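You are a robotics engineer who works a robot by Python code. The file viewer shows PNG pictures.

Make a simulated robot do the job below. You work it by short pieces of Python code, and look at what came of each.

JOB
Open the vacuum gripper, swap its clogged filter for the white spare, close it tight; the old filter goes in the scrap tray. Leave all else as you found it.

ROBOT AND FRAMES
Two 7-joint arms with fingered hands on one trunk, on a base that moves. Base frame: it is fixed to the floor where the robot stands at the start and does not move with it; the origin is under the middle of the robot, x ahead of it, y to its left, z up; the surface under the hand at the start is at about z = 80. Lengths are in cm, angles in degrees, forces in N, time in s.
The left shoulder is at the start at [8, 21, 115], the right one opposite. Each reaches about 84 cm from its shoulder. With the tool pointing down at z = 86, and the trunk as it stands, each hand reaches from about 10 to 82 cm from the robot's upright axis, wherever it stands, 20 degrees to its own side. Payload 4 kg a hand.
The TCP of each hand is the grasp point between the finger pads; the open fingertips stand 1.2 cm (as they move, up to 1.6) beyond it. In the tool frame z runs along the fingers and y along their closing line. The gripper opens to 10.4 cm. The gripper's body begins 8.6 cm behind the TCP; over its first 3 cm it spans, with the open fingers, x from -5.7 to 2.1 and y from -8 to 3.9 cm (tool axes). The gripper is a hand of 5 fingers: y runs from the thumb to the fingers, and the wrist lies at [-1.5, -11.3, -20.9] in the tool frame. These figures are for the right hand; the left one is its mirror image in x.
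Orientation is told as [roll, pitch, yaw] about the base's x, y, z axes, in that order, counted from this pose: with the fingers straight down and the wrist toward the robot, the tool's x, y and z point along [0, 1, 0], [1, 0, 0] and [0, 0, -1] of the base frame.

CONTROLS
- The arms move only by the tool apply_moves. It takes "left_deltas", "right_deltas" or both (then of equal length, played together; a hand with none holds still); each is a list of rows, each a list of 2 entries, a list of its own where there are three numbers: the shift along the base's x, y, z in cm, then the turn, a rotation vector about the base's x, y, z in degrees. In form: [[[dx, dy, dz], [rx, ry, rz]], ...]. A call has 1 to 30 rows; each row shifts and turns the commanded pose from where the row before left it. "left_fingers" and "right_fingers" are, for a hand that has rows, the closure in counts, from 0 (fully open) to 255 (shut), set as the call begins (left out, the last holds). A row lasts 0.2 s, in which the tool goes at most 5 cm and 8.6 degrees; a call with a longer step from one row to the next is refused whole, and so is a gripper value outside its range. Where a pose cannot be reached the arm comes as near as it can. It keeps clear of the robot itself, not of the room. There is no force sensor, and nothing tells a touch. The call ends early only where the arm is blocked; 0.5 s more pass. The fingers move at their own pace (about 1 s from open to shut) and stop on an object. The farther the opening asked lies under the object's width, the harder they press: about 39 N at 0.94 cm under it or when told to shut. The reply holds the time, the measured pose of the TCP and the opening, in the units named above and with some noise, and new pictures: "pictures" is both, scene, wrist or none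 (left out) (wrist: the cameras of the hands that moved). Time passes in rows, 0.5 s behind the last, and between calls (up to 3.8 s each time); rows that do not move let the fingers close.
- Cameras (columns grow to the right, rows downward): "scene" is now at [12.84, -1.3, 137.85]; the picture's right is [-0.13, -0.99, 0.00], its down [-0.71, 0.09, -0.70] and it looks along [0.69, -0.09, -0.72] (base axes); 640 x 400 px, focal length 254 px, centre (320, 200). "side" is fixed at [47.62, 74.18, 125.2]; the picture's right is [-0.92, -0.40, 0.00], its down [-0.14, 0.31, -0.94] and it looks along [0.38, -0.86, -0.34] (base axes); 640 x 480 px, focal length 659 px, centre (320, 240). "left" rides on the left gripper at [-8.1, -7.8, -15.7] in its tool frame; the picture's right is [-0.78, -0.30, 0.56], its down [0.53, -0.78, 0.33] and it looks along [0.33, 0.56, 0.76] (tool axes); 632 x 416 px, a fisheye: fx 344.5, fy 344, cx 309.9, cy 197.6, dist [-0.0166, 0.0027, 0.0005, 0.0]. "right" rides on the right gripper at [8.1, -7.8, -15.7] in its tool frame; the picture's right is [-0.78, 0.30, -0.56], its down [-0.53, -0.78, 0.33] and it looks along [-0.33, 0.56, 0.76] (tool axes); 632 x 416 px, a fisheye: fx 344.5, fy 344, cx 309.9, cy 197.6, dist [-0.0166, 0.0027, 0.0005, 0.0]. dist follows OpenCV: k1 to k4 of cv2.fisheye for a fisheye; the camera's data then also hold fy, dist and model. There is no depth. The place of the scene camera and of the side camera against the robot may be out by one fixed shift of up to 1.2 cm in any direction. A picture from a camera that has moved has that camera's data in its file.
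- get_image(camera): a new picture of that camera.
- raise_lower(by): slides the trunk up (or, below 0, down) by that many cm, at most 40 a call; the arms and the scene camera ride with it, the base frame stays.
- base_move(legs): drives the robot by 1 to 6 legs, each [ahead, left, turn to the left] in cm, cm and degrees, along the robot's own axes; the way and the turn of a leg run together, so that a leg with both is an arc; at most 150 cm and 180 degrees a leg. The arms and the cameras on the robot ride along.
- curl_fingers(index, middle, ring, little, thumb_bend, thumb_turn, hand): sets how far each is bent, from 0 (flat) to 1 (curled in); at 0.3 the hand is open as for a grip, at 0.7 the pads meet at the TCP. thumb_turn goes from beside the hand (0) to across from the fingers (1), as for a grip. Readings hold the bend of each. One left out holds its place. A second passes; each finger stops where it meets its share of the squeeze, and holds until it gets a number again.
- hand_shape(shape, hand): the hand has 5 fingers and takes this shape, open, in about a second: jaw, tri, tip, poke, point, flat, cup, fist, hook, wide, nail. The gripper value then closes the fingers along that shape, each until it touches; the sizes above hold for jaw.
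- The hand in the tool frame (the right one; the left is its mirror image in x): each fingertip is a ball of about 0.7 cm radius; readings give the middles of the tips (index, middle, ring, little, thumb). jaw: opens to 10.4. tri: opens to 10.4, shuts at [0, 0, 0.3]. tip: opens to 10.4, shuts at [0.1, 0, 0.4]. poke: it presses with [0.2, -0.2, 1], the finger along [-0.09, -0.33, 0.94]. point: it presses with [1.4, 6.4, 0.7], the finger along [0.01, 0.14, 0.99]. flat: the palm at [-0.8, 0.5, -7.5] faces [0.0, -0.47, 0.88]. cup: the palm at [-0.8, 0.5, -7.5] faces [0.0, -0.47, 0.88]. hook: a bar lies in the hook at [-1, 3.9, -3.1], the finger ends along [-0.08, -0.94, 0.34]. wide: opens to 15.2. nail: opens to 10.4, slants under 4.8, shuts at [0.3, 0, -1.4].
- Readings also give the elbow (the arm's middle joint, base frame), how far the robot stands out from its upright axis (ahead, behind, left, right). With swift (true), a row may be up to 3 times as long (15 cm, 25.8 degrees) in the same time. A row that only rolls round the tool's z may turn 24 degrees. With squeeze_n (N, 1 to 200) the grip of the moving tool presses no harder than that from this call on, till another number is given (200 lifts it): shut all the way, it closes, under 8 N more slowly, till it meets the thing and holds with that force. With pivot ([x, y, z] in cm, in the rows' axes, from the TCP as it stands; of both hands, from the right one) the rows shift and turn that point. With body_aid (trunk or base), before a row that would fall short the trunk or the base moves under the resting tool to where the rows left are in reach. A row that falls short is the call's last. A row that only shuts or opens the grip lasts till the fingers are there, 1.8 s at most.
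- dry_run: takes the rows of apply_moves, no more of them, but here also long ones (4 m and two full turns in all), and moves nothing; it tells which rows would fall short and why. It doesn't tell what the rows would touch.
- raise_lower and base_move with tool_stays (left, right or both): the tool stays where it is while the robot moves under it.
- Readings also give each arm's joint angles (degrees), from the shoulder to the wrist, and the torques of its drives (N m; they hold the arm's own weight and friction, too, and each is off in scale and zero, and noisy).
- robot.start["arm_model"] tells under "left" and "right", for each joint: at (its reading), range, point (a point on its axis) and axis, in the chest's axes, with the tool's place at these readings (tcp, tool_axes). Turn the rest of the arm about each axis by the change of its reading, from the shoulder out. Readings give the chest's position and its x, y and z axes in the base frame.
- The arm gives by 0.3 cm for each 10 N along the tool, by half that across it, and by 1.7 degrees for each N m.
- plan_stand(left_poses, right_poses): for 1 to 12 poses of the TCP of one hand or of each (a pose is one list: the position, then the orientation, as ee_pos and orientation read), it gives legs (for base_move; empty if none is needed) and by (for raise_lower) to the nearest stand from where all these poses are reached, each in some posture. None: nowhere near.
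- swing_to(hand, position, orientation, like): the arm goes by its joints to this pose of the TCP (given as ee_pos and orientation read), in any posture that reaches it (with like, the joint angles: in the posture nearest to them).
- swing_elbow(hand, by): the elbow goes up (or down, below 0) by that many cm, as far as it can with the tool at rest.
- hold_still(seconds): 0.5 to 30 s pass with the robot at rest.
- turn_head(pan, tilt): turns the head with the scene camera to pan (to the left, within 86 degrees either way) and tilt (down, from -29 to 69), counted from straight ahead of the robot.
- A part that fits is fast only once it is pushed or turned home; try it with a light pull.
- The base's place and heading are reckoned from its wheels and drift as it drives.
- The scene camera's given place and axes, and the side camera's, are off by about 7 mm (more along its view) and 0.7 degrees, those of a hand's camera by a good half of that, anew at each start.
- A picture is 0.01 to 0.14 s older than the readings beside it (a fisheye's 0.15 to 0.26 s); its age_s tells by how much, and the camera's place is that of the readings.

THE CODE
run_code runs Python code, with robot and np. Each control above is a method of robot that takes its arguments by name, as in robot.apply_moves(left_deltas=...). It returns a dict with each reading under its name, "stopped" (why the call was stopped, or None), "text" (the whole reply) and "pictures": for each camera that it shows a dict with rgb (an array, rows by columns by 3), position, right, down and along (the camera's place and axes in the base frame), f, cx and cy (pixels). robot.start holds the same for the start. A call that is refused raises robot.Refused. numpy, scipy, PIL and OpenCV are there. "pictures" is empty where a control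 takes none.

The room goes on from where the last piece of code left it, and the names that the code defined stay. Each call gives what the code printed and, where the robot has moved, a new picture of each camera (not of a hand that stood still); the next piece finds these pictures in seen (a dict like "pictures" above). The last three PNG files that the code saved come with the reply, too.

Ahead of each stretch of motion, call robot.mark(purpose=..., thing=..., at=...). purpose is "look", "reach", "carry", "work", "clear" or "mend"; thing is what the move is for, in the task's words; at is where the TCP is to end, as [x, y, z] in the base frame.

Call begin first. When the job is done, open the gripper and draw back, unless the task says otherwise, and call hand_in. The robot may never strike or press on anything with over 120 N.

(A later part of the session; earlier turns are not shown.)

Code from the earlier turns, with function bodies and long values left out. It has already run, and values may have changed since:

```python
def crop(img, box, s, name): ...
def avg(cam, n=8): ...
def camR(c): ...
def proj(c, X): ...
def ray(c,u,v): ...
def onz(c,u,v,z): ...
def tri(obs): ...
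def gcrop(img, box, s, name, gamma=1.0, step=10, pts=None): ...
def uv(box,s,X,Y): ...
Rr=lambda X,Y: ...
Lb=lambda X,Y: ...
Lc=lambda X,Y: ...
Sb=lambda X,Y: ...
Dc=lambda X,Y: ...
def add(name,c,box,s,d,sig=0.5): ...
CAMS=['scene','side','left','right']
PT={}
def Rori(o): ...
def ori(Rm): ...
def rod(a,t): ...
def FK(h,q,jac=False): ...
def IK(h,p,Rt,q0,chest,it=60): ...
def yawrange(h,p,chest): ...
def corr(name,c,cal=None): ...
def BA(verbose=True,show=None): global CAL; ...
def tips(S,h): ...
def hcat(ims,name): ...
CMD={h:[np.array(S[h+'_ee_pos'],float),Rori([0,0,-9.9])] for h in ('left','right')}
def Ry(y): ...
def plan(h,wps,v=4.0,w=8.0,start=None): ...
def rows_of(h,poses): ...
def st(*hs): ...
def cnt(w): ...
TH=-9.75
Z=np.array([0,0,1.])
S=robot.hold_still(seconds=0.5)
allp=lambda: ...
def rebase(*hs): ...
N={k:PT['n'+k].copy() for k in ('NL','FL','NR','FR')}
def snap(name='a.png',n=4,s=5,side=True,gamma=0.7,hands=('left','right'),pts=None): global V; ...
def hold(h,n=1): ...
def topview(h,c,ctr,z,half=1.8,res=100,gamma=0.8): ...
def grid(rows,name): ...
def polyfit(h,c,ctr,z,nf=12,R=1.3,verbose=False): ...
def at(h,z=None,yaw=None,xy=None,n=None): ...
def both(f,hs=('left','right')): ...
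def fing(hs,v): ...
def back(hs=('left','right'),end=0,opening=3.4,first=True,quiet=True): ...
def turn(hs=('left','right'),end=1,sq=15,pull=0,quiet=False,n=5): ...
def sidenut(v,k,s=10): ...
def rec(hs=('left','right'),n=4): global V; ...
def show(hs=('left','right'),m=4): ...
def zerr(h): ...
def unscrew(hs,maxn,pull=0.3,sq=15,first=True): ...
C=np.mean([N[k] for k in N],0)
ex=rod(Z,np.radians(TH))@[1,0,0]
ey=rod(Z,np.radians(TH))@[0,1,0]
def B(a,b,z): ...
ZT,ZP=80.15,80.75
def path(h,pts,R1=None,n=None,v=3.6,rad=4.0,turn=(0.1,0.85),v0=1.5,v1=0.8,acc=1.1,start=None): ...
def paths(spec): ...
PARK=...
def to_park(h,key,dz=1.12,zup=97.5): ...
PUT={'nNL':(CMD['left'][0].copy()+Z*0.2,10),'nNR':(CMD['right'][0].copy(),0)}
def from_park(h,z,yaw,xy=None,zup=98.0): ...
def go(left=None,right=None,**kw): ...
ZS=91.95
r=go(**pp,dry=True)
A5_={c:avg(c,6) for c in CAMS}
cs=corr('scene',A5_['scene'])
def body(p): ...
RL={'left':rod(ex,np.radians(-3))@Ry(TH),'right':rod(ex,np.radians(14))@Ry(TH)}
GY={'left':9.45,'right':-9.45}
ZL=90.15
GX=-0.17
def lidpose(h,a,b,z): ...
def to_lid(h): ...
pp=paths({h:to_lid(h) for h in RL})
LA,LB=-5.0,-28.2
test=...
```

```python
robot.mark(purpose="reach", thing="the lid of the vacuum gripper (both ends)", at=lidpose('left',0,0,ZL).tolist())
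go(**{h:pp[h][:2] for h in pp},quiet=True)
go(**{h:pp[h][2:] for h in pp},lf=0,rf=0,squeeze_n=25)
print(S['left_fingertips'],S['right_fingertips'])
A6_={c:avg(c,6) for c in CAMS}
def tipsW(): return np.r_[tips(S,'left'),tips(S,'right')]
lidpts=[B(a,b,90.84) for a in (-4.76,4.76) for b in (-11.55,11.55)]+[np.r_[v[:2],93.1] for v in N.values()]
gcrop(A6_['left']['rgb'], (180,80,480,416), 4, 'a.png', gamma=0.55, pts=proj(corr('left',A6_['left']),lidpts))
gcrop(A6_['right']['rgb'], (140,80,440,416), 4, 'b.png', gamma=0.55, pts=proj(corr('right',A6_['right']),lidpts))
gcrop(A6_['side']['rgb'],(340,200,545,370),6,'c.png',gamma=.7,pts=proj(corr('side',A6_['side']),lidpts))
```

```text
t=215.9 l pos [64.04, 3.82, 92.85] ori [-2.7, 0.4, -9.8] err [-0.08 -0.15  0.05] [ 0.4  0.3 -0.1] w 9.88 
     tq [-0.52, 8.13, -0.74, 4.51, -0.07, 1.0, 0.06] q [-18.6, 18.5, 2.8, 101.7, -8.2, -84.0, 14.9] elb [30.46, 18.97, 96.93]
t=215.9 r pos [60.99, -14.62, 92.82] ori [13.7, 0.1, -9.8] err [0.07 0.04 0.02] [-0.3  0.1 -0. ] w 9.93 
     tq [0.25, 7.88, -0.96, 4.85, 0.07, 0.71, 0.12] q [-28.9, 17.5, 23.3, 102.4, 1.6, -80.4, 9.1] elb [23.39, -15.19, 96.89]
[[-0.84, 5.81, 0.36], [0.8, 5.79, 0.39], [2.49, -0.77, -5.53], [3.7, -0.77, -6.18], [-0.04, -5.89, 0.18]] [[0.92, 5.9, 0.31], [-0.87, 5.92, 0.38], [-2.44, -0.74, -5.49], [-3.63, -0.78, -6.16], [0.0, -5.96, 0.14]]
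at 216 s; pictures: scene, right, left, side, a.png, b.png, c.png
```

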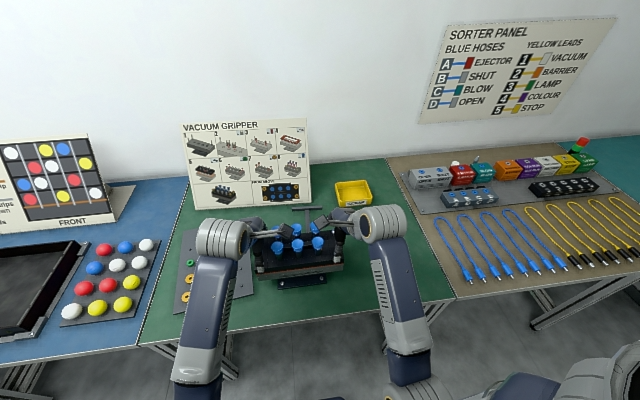

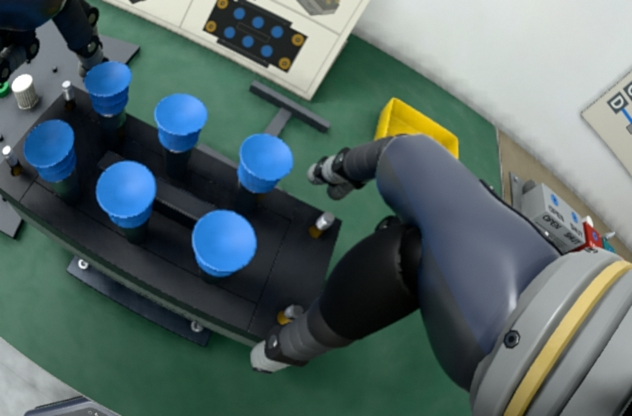

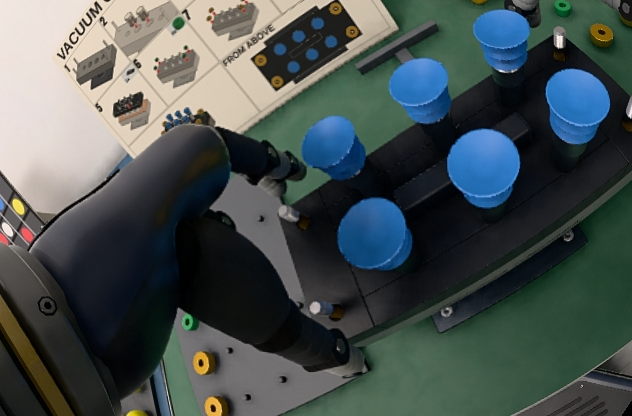

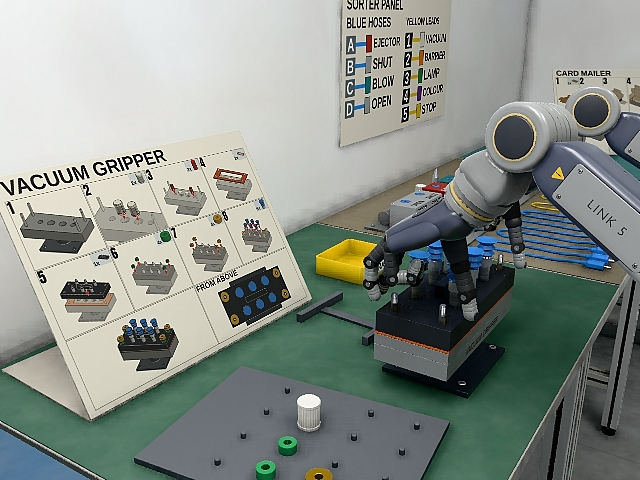

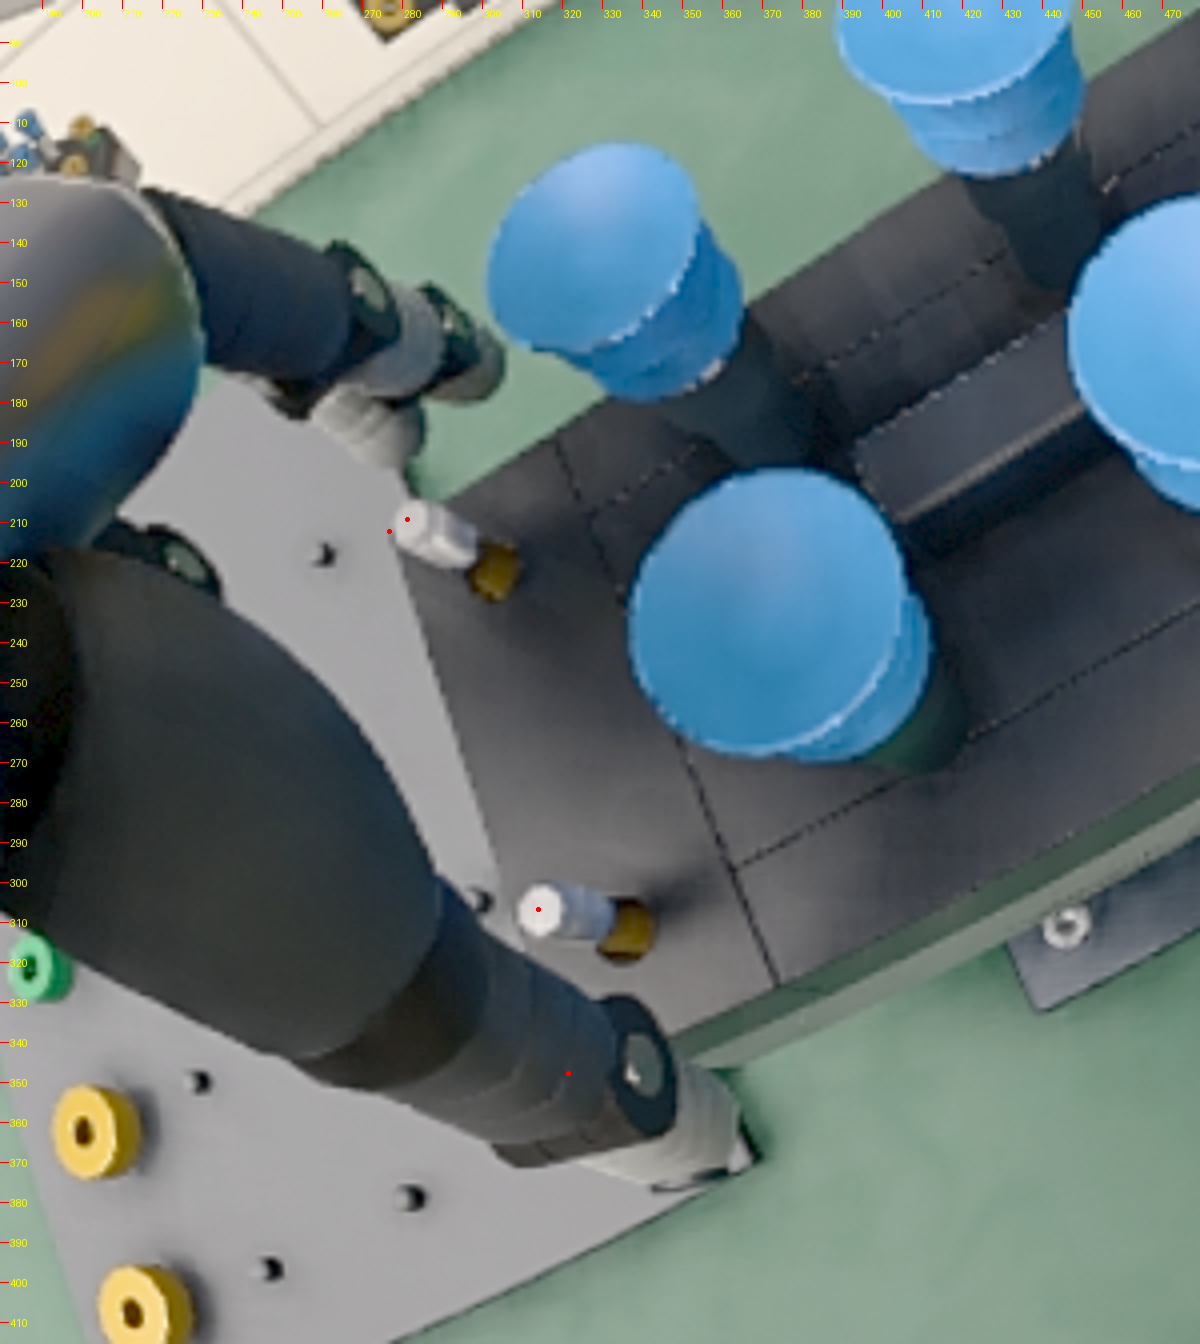

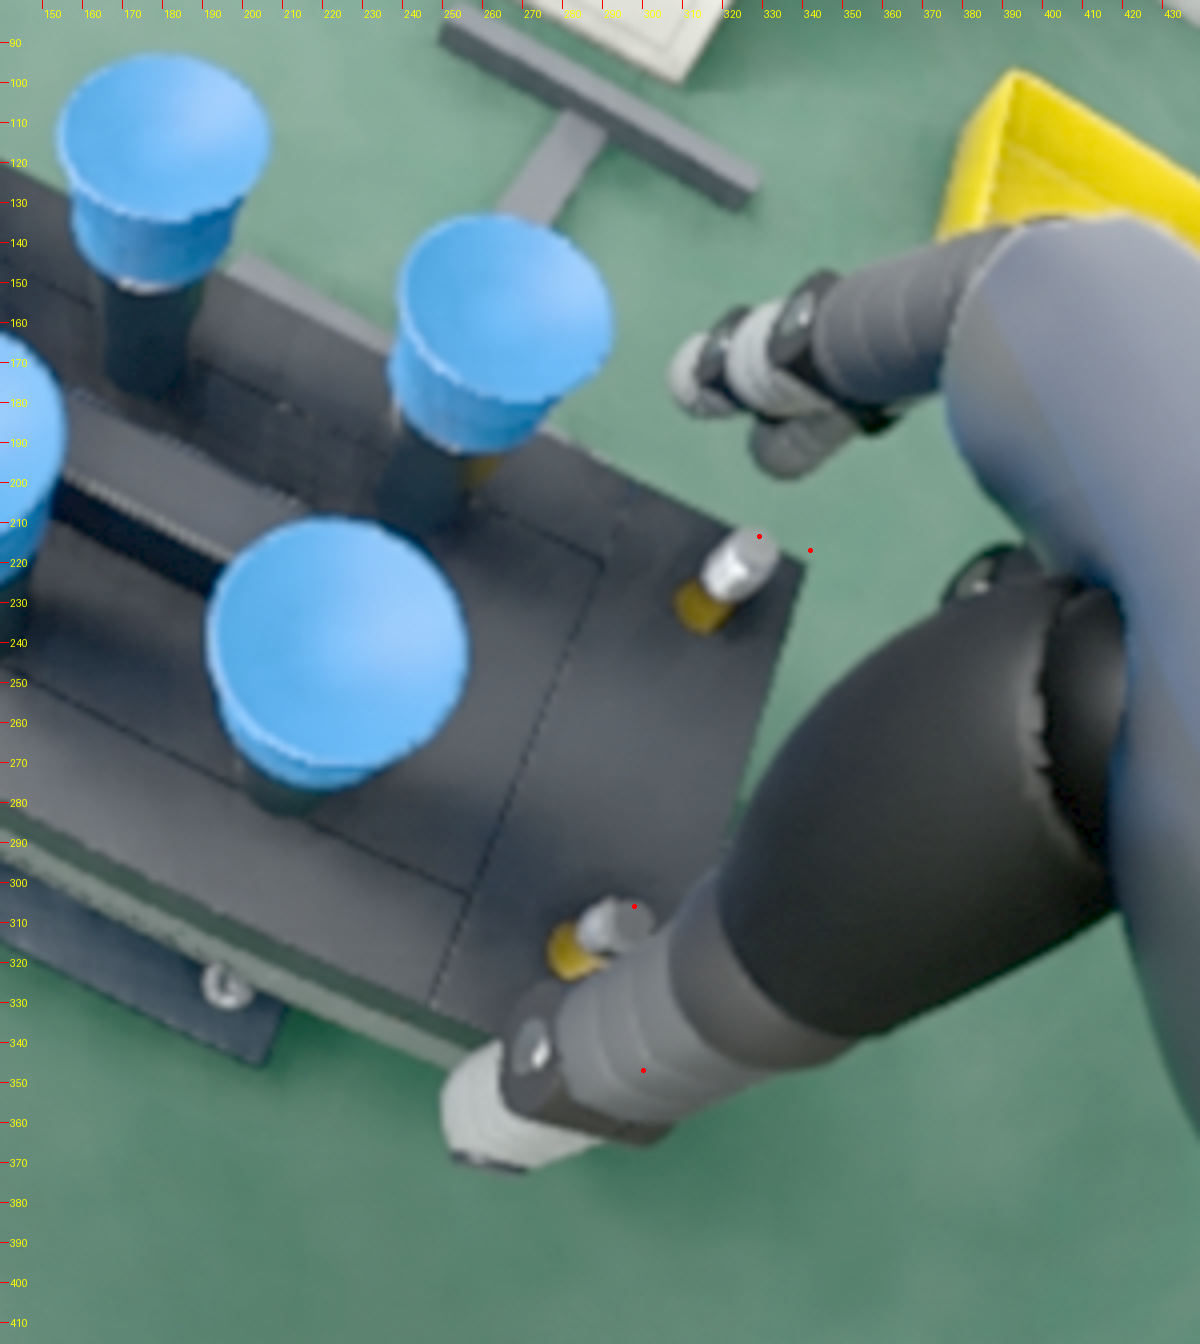

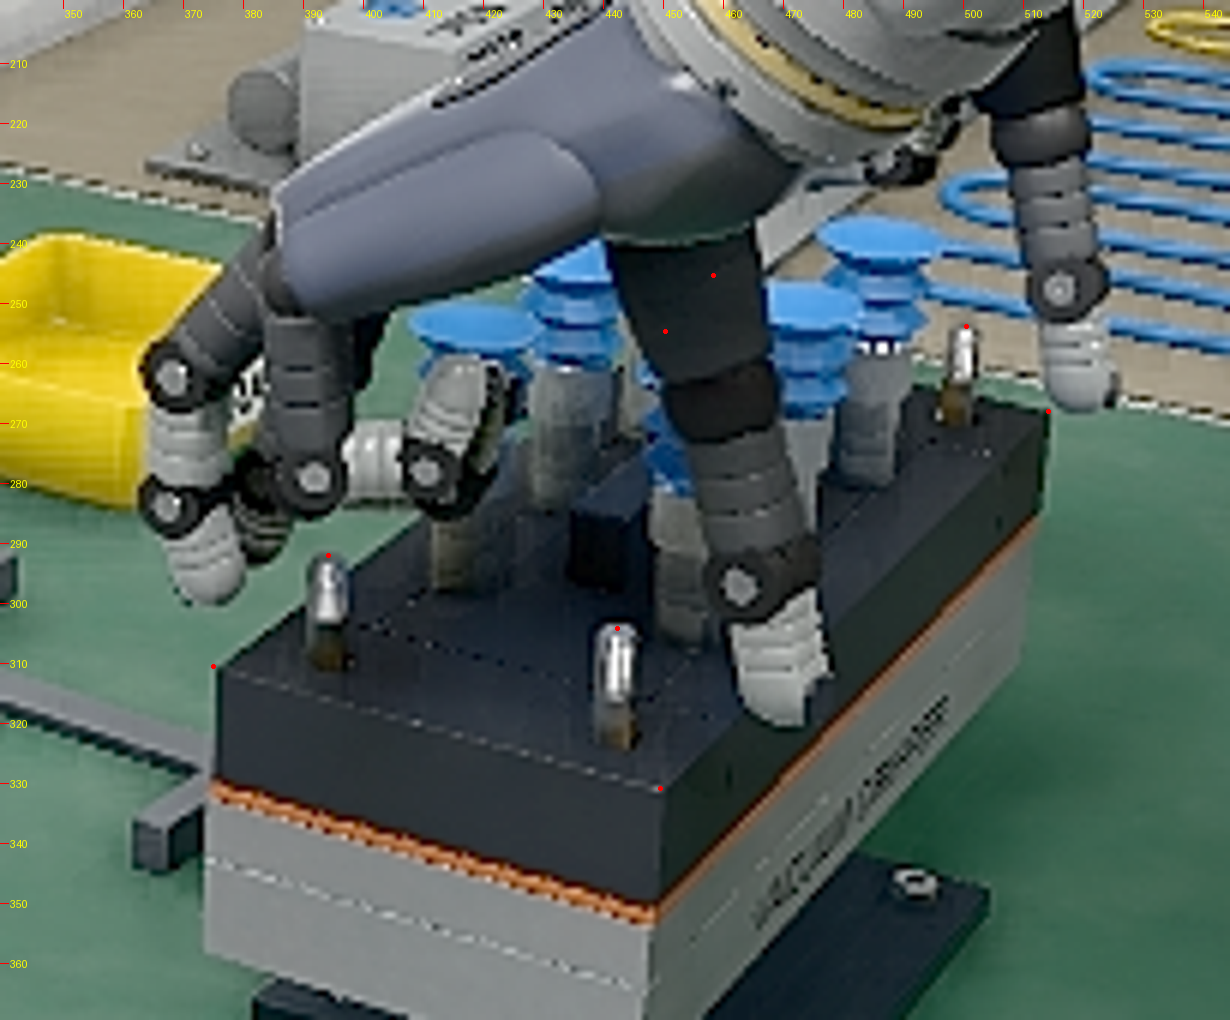

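```python
for h,box,pts in (('left',(180,80),[(412,521),(539,910)]),('right',(140,80),[(755,548),(632,920)])):
    q=[onz(corr(h,A6_[h]),*uv(box,4,*p),93.1) for p in pts]
    print(h,[body(x) for x in q],'hand',body(S[h+'_ee_pos']))
OFF={'left':np.zeros(3),'right':-0.24*ex}
def lidp(h,a,b,z): return lidpose(h,a,b,z)+OFF[h]
go(**both(lambda h:plan(h,[(lidp(h,0,0,92.3),RL[h],1),(lidp(h,0,0,ZL),RL[h],3)])))
print(S['left_fingertips'],S['right_fingertips'])
go(hold('left'),hold('right'),lf=cnt(8.3),rf=cnt(8.3),squeeze_n=25)
print(S['left_fingertips'],S['right_fingertips'])
A7_={c:avg(c,6) for c in CAMS}; S7=S
gcrop(A7_['left']['rgb'], (180,80,480,416), 3, 'a.png', gamma=0.55)
gcrop(A7_['right']['rgb'], (140,80,440,416), 3, 'b.png', gamma=0.55)
gcrop(A7_['side']['rgb'],(340,200,545,370),6,'c.png',gamma=.7)
```

```text
left [array([ 3.03,  9.94, 93.1 ]), array([-3.08,  9.99, 93.1 ])] hand [-0.22  9.29 92.85]
right [array([ 2.84, -9.99, 93.1 ]), array([ -3.29, -10.03,  93.1 ])] hand [-0.11 -9.4  92.82]
t=217.2 l pos [64.16, 3.87, 90.11] ori [-2.7, 0.3, -9.7] err [ 0.04 -0.1  -0.04] [0.3 0.2 0. ] w 9.89 
     tq [-0.57, 7.15, -0.71, 4.55, -0.08, 0.68, 0.14] q [-18.6, 15.8, 2.8, 99.2, -8.2, -78.7, 15.6] elb [29.23, 19.59, 96.53]
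t=217.2 r pos [60.69, -14.64, 90.2] ori [13.8, 0.0, -9.8] err [ 0.01 -0.02  0.05] [-0.2  0.  -0. ] w 9.93 
     tq [0.37, 6.2, -0.68, 4.69, -0.01, 0.54, 0.11] q [-29.2, 14.2, 23.4, 100.6, 2.8, -75.4, 9.3] elb [21.62, -16.03, 96.51]
[[-0.84, 5.91, 0.31], [0.8, 5.79, 0.39], [2.49, -0.77, -5.53], [3.7, -0.77, -6.18], [-0.04, -5.89, 0.18]] [[0.86, 6.05, 0.13], [-0.87, 5.92, 0.38], [-2.44, -0.74, -5.49], [-3.63, -0.78, -6.16], [0.0, -5.96, 0.14]]
t=218.3 l pos [64.15, 3.86, 90.12] ori [-2.7, 0.2, -9.7] err [ 0.03 -0.11 -0.03] [0.3 0.1 0. ] w 9.47 
     tq [-0.4, 6.54, -0.63, 3.97, -0.11, 0.59, 0.07] q [-18.5, 15.8, 2.8, 99.2, -8.2, -78.6, 15.6] elb [29.23, 19.59, 96.53]
t=218.3 r pos [60.68, -14.66, 90.25] ori [13.7, 0.1, -9.8] err [-0.   -0.04  0.1 ] [-0.3  0.1 -0. ] w 9.51 
     tq [0.57, 6.14, -0.81, 3.83, -0.09, 0.12, 0.06] q [-29.1, 14.4, 23.4, 100.5, 2.7, -75.6, 9.3] elb [22.02, -16.04, 96.49]
[[-0.9, 5.83, 0.32], [0.87, 5.42, 0.45], [2.5, -0.56, -5.97], [3.58, -0.85, -6.59], [0.03, -5.33, 0.29]] [[0.84, 5.69, 0.26], [-0.85, 5.47, 0.45], [-2.57, -0.65, -6.0], [-3.6, -0.7, -6.57], [0.05, -5.23, 0.44]]
at 218 s; pictures: scene, right, left, side, a.png, b.png, c.png
```

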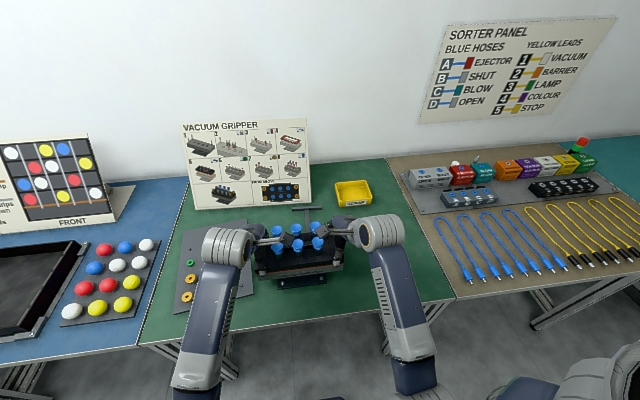

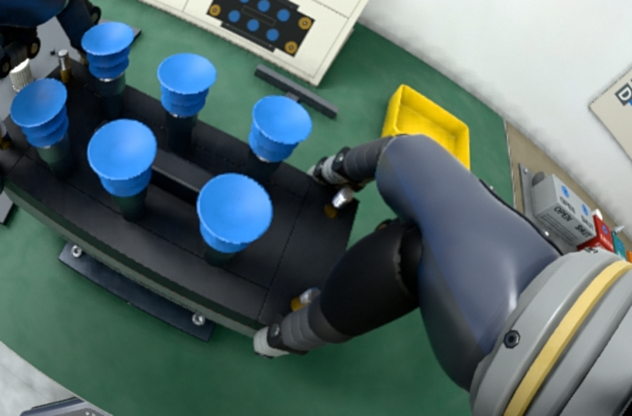

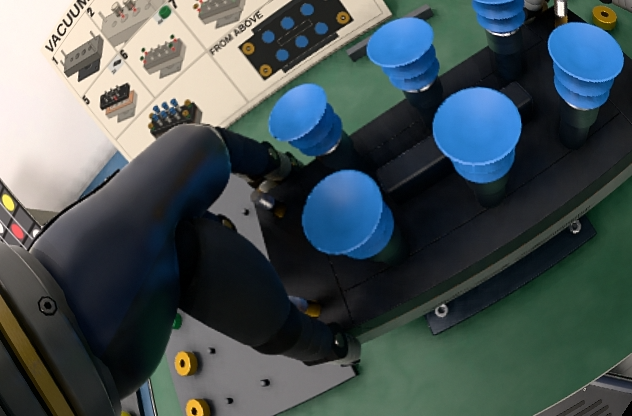

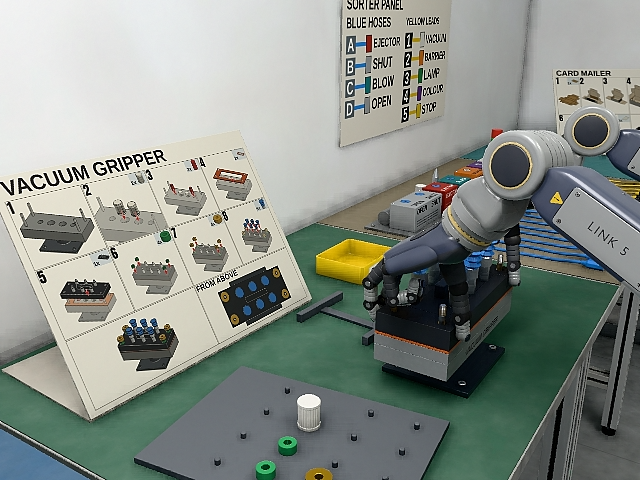

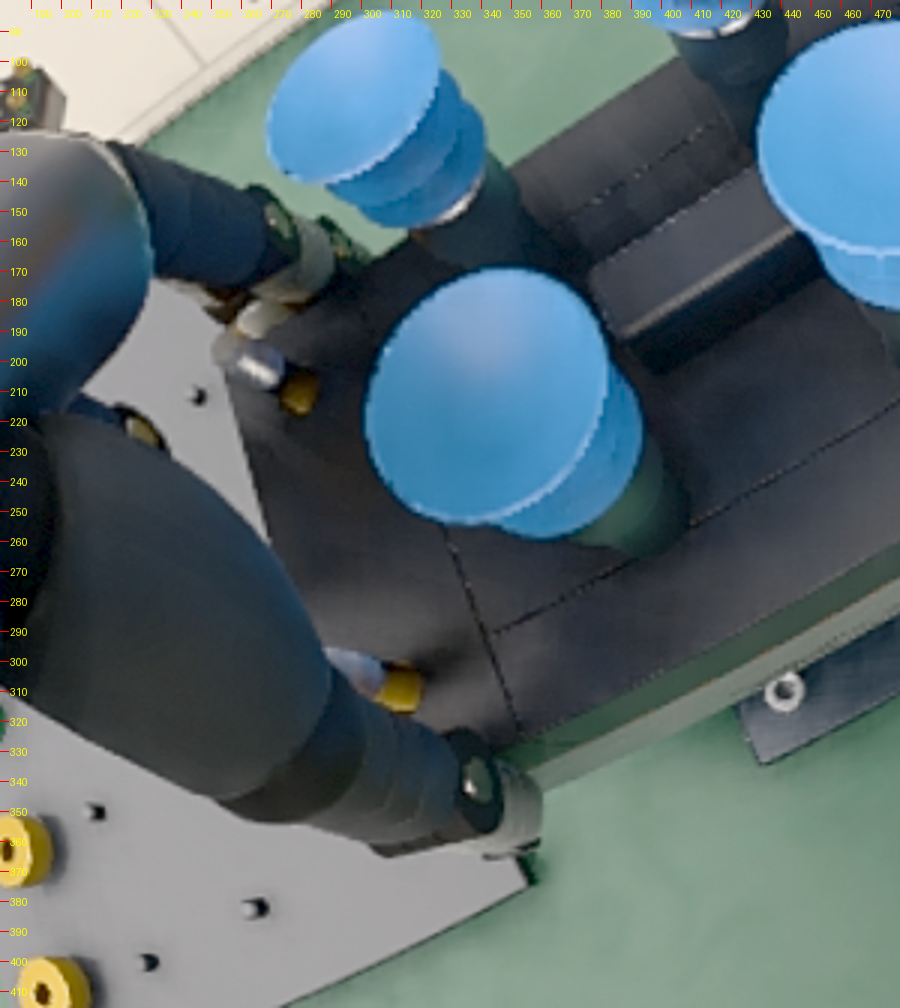

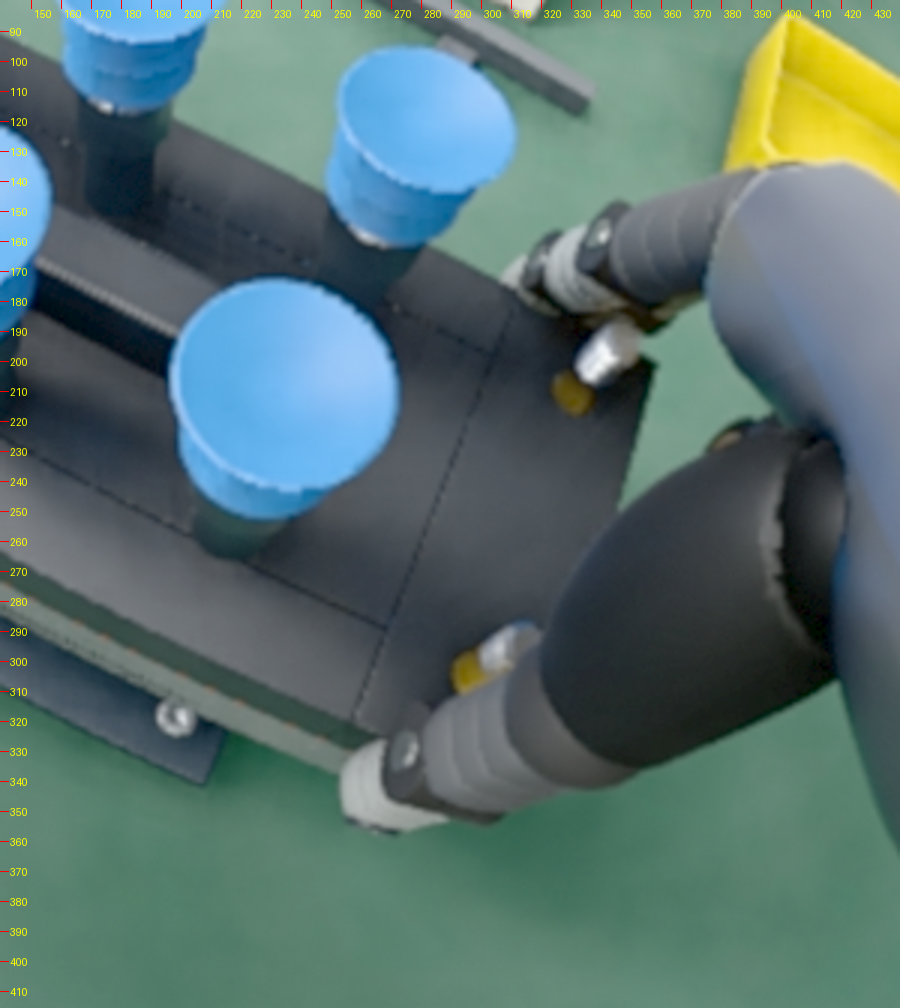

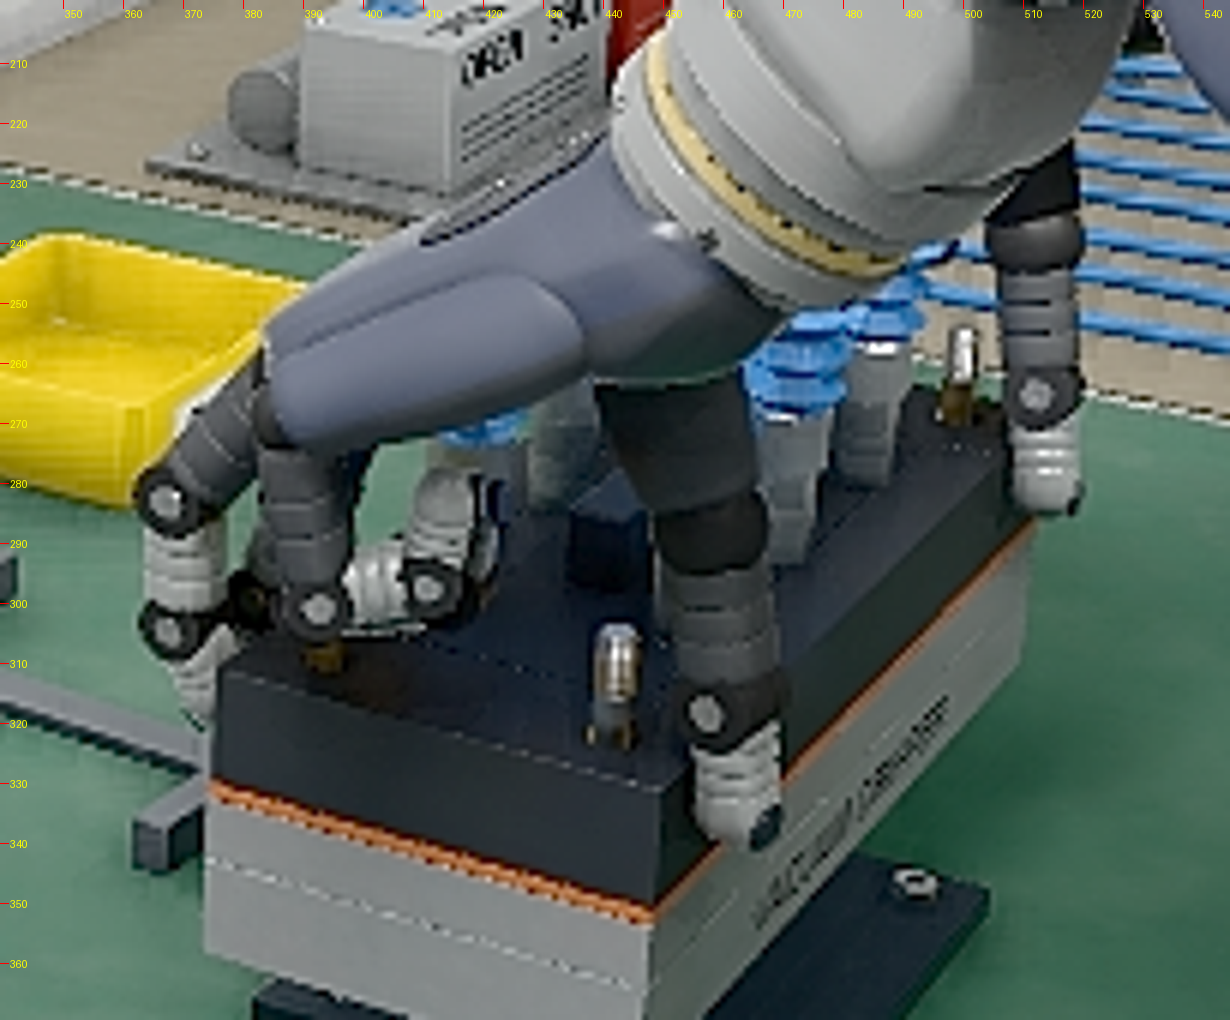

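```python
im1=gcrop(A7_['right']['rgb'], (0,0,160,130), 5, None, gamma=0.5,pts=proj(corr('right',A7_['right']),tips(S,'left')))
im2=gcrop(A7_['left']['rgb'], (472,0,632,130), 5, None, gamma=0.5,pts=proj(corr('left',A7_['left']),tips(S,'right')))
im3=gcrop(A7_['left']['rgb'], (210,110,340,230), 6, None, gamma=0.45,pts=proj(corr('left',A7_['left']),tips(S,'left')))
im4=gcrop(A7_['right']['rgb'], (270,110,400,230), 6, None, gamma=0.45,pts=proj(corr('right',A7_['right']),tips(S,'right')))
grid([[im1,im2],[im3,im4]],'a.png')
print([body(p) for p in tips(S,'left')],[body(p) for p in tips(S,'right')],S['left_bend'],S['right_bend'])
```

```text
[array([ 5.71,  8.44, 89.82]), array([ 5.3 , 10.2 , 89.61]), array([-0.66, 12.13, 95.97]), array([-0.95, 13.24, 96.54]), array([-5.45,  9.36, 89.85])] [array([ 5.29, -8.62, 90.19]), array([  5.06, -10.21,  89.6 ]), array([ -1.05, -13.41,  95.47]), array([ -1.1 , -14.54,  95.78]), array([-5.64, -9.33, 89.84])] [0.31, 0.34, 0.98, 0.99, 0.36, 0.98] [0.32, 0.33, 0.98, 1.0, 0.33, 0.98]
at 218 s; pictures: a.png
```

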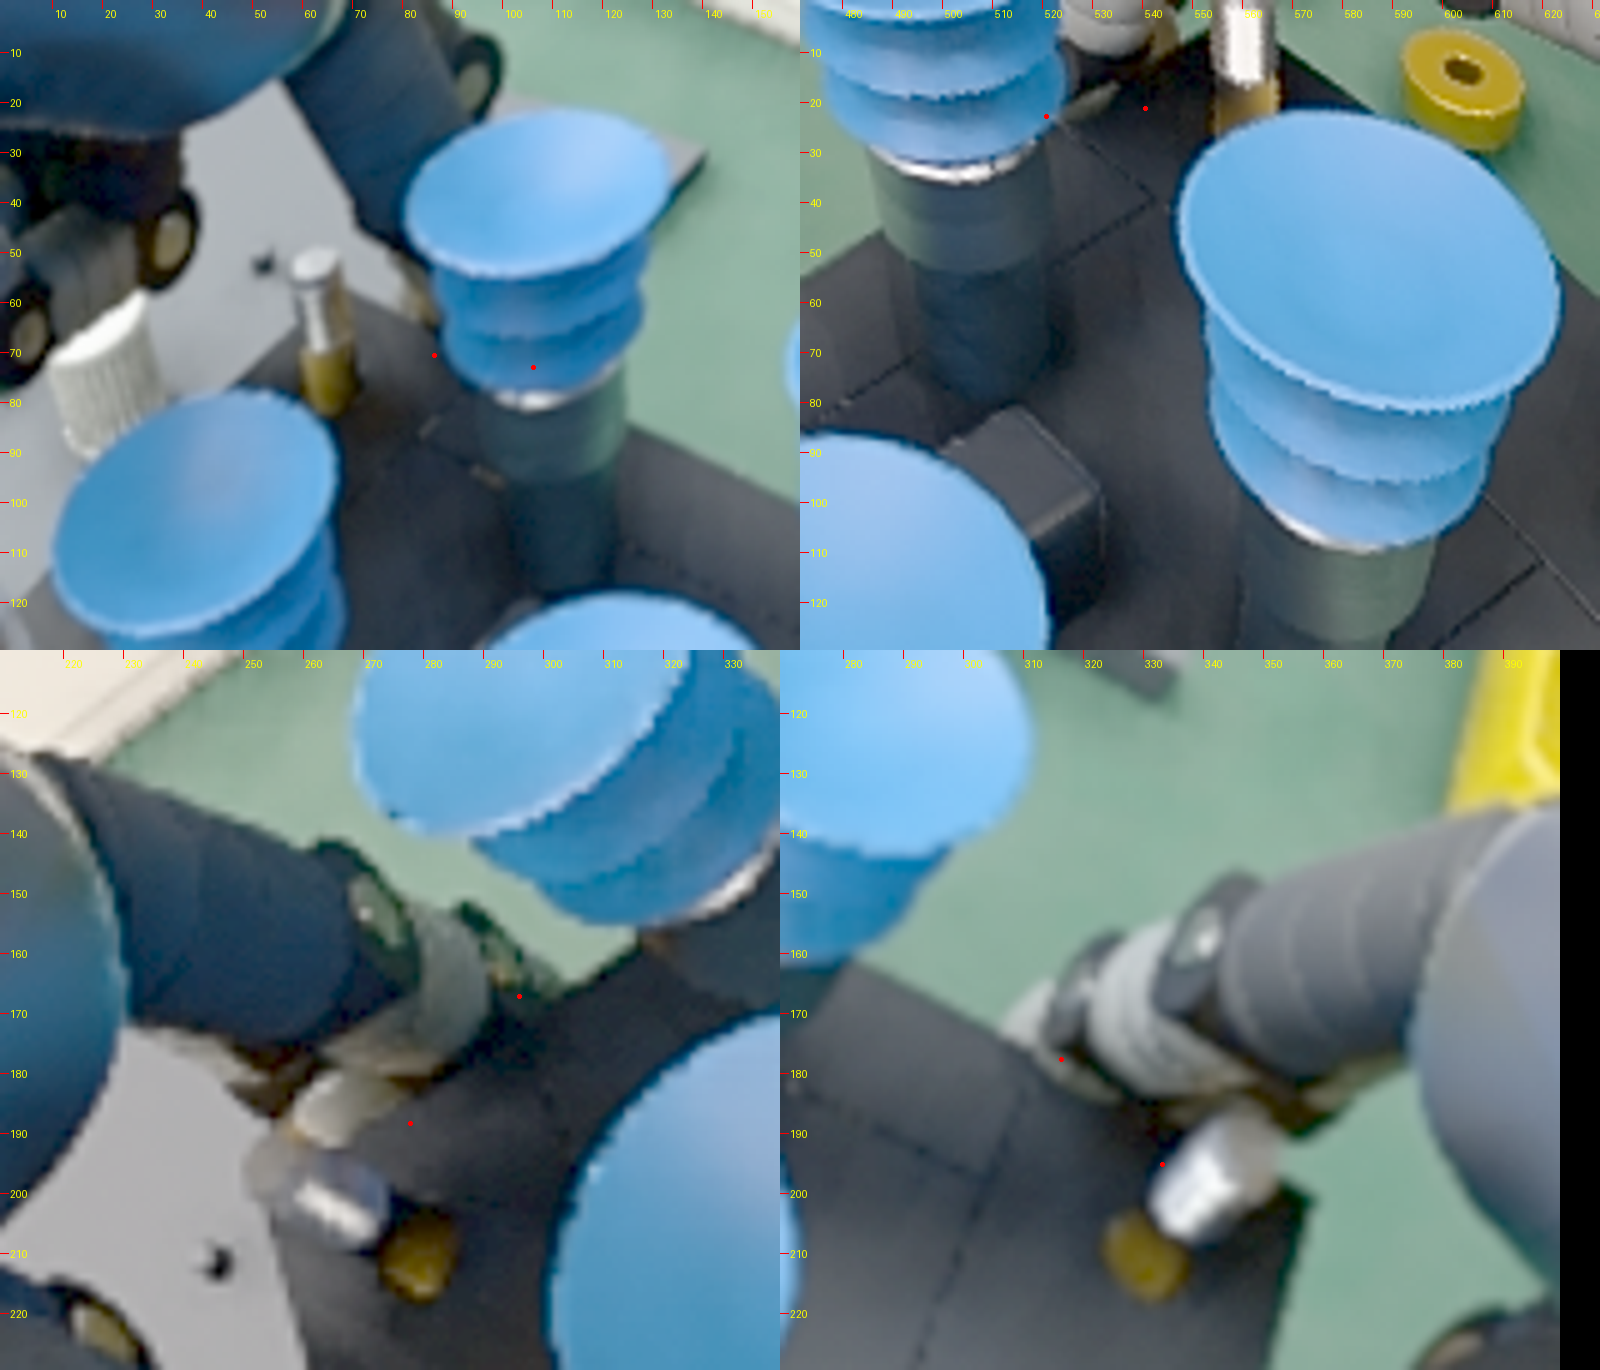

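```python
robot.mark(purpose="carry", thing="the lid of the vacuum gripper", at=lidp('left',LA,LB,81.7).tolist())
go(**both(lambda h:plan(h,[(lidp(h,0,0,ZL+0.5),RL[h],2),(lidp(h,0,0,ZL+2.0),RL[h],3)])))
print(S['left_fingertips'],S['right_fingertips'])
A8_={c:avg(c,6) for c in CAMS}; S8=S
gcrop(A8_['side']['rgb'],(340,200,545,370),6,'c.png',gamma=.7)
```

```text
t=219.9 l pos [64.11, 3.86, 92.15] ori [-2.7, 0.2, -9.7] err [-0.01 -0.11  0.  ] [0.3 0.1 0. ] w 9.35 
     tq [-0.22, 9.4, -0.39, 5.49, -0.27, 0.94, 0.11] q [-18.5, 17.7, 2.7, 101.2, -8.2, -82.5, 15.1] elb [30.3, 19.21, 96.78]
t=219.9 r pos [60.81, -14.75, 92.14] ori [13.8, 0.5, -9.8] err [ 0.13 -0.13 -0.01] [-0.1  0.5 -0. ] w 9.51 
     tq [0.24, 8.68, -1.14, 5.91, -0.1, 1.06, 0.13] q [-28.7, 16.4, 23.1, 102.3, 2.1, -79.6, 9.2] elb [22.79, -15.64, 96.53]
[[-0.84, 5.71, 0.44], [0.87, 5.42, 0.45], [2.54, -0.51, -6.41], [3.71, -0.57, -6.88], [-0.07, -5.18, 0.24]] [[0.9, 5.67, 0.37], [-0.85, 5.47, 0.45], [-2.56, -0.44, -6.46], [-3.67, -0.51, -7.08], [0.12, -5.15, 0.42]]
at 220 s; pictures: scene, right, left, side, c.png
```

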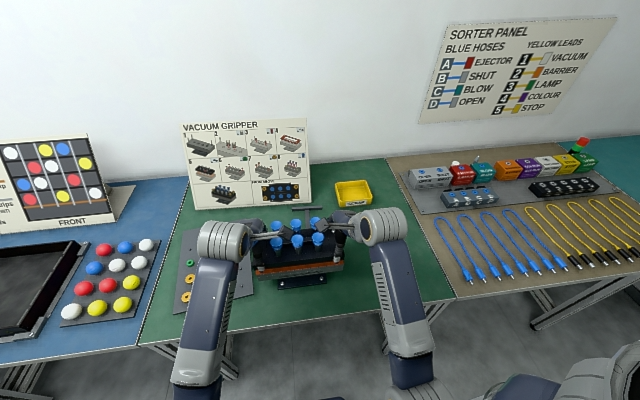

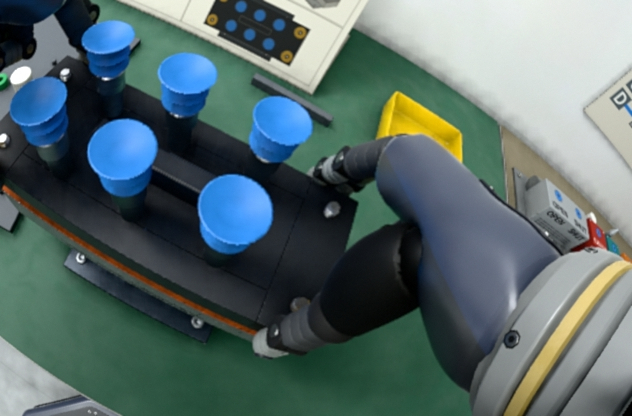

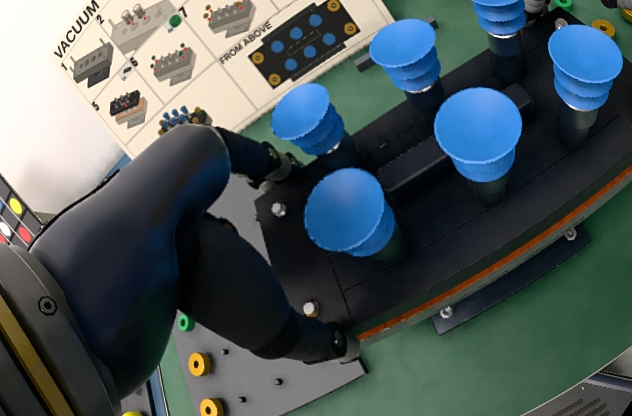

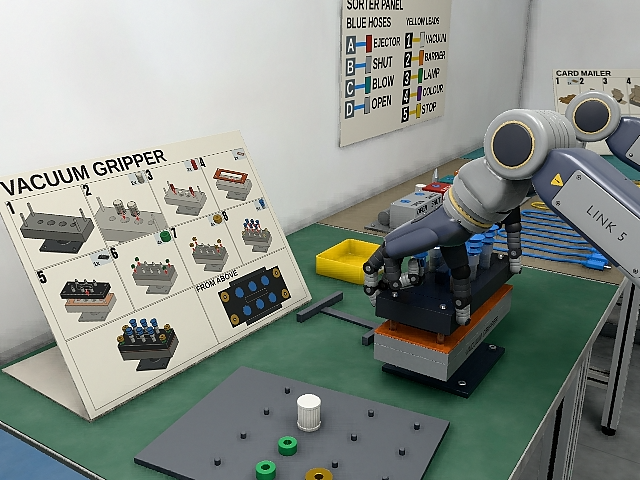

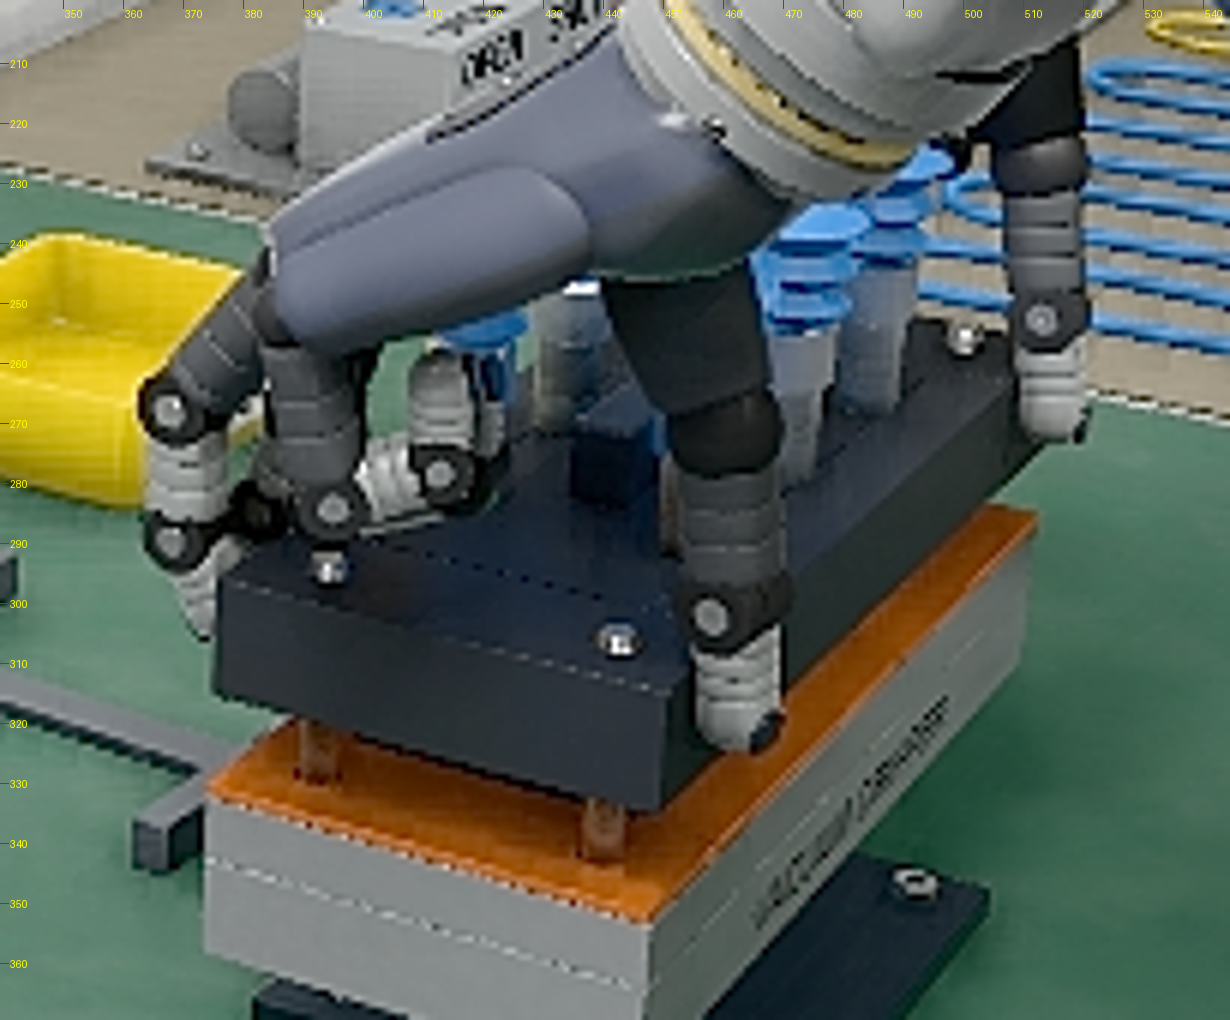

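```python
go(**both(lambda h:plan(h,[(lidp(h,0,0,ZL+5.3),RL[h],4)])))
A9_={c:avg(c,6) for c in CAMS}; S9=S; CMD9={h:CMD[h][0].copy() for h in RL}
gcrop(A9_['side']['rgb'],(340,170,545,370),6,'c.png',gamma=.7)
def lidpath(pts,**k):
    base=path('left',[lidp('left',*p) for p in pts],**k)
    d=CMD['right'][0]-CMD['left'][0]
    return {'left':base,'right':[(p+d,CMD['right'][1]) for p,_ in base]}
pp=lidpath([(0,0,97.6),(LA,LB,97.0),(LA,LB,82.6)],v=3.0,rad=[1.5,4.0],v0=1.0,v1=0.9,acc=0.7)
print([body(p[0]).tolist() for p in pp['left']])
r=go(**pp,dry=True)
```

```text
t=221.2 l pos [63.99, 4.12, 95.28] ori [-2.7, 0.2, -9.8] err [-0.13  0.15 -0.17] [ 0.3  0.1 -0.1] w 9.35 
     tq [0.2, 10.43, -0.37, 4.79, -0.21, 1.33, 0.08] q [-18.3, 21.4, 2.7, 103.9, -8.2, -88.9, 13.9] elb [31.92, 18.37, 97.36]
t=221.2 r pos [60.67, -14.52, 95.42] ori [13.8, 0.3, -10.0] err [-0.01  0.1  -0.03] [-0.1  0.3 -0.2] w 9.61 
     tq [0.79, 9.22, -0.97, 5.27, 0.08, 1.01, 0.12] q [-29.7, 20.4, 24.4, 105.4, 0.3, -86.0, 8.6] elb [24.9, -14.84, 97.0]
[[-0.17, 9.45, 96.43], [-0.33, 8.53, 97.53], [-0.72, 6.32, 97.53], [-1.21, 3.59, 97.48], [-1.71, 0.79, 97.42], [-2.2, -2.01, 97.36], [-2.7, -4.81, 97.3], [-3.19, -7.61, 97.24], [-3.69, -10.41, 97.18], [-4.19, -13.21, 97.12], [-4.68, -16.0, 96.95], [-5.08, -18.23, 95.39], [-5.17, -18.75, 92.63], [-5.17, -18.75, 90.01], [-5.17, -18.75, 87.78], [-5.17, -18.75, 85.92], [-5.17, -18.75, 84.43], [-5.17, -18.75, 83.33], [-5.17, -18.75, 82.6]]
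every row is in reach
left fingertips at the last pose, as now bent (base frame): [[59.9, -24.8, 82.2], [59.9, -23.1, 82.1], [54.5, -20.1, 88.9], [54.5, -18.8, 89.4], [49.4, -22.1, 82.3]]
right fingertips at the last pose, as now bent (base frame): [[56.8, -41.6, 82.5], [56.3, -43.3, 82.0], [50.0, -45.5, 88.4], [49.7, -46.8, 88.6], [46.0, -40.6, 82.2]]
at 221 s; pictures: scene, right, left, side, c.png
```

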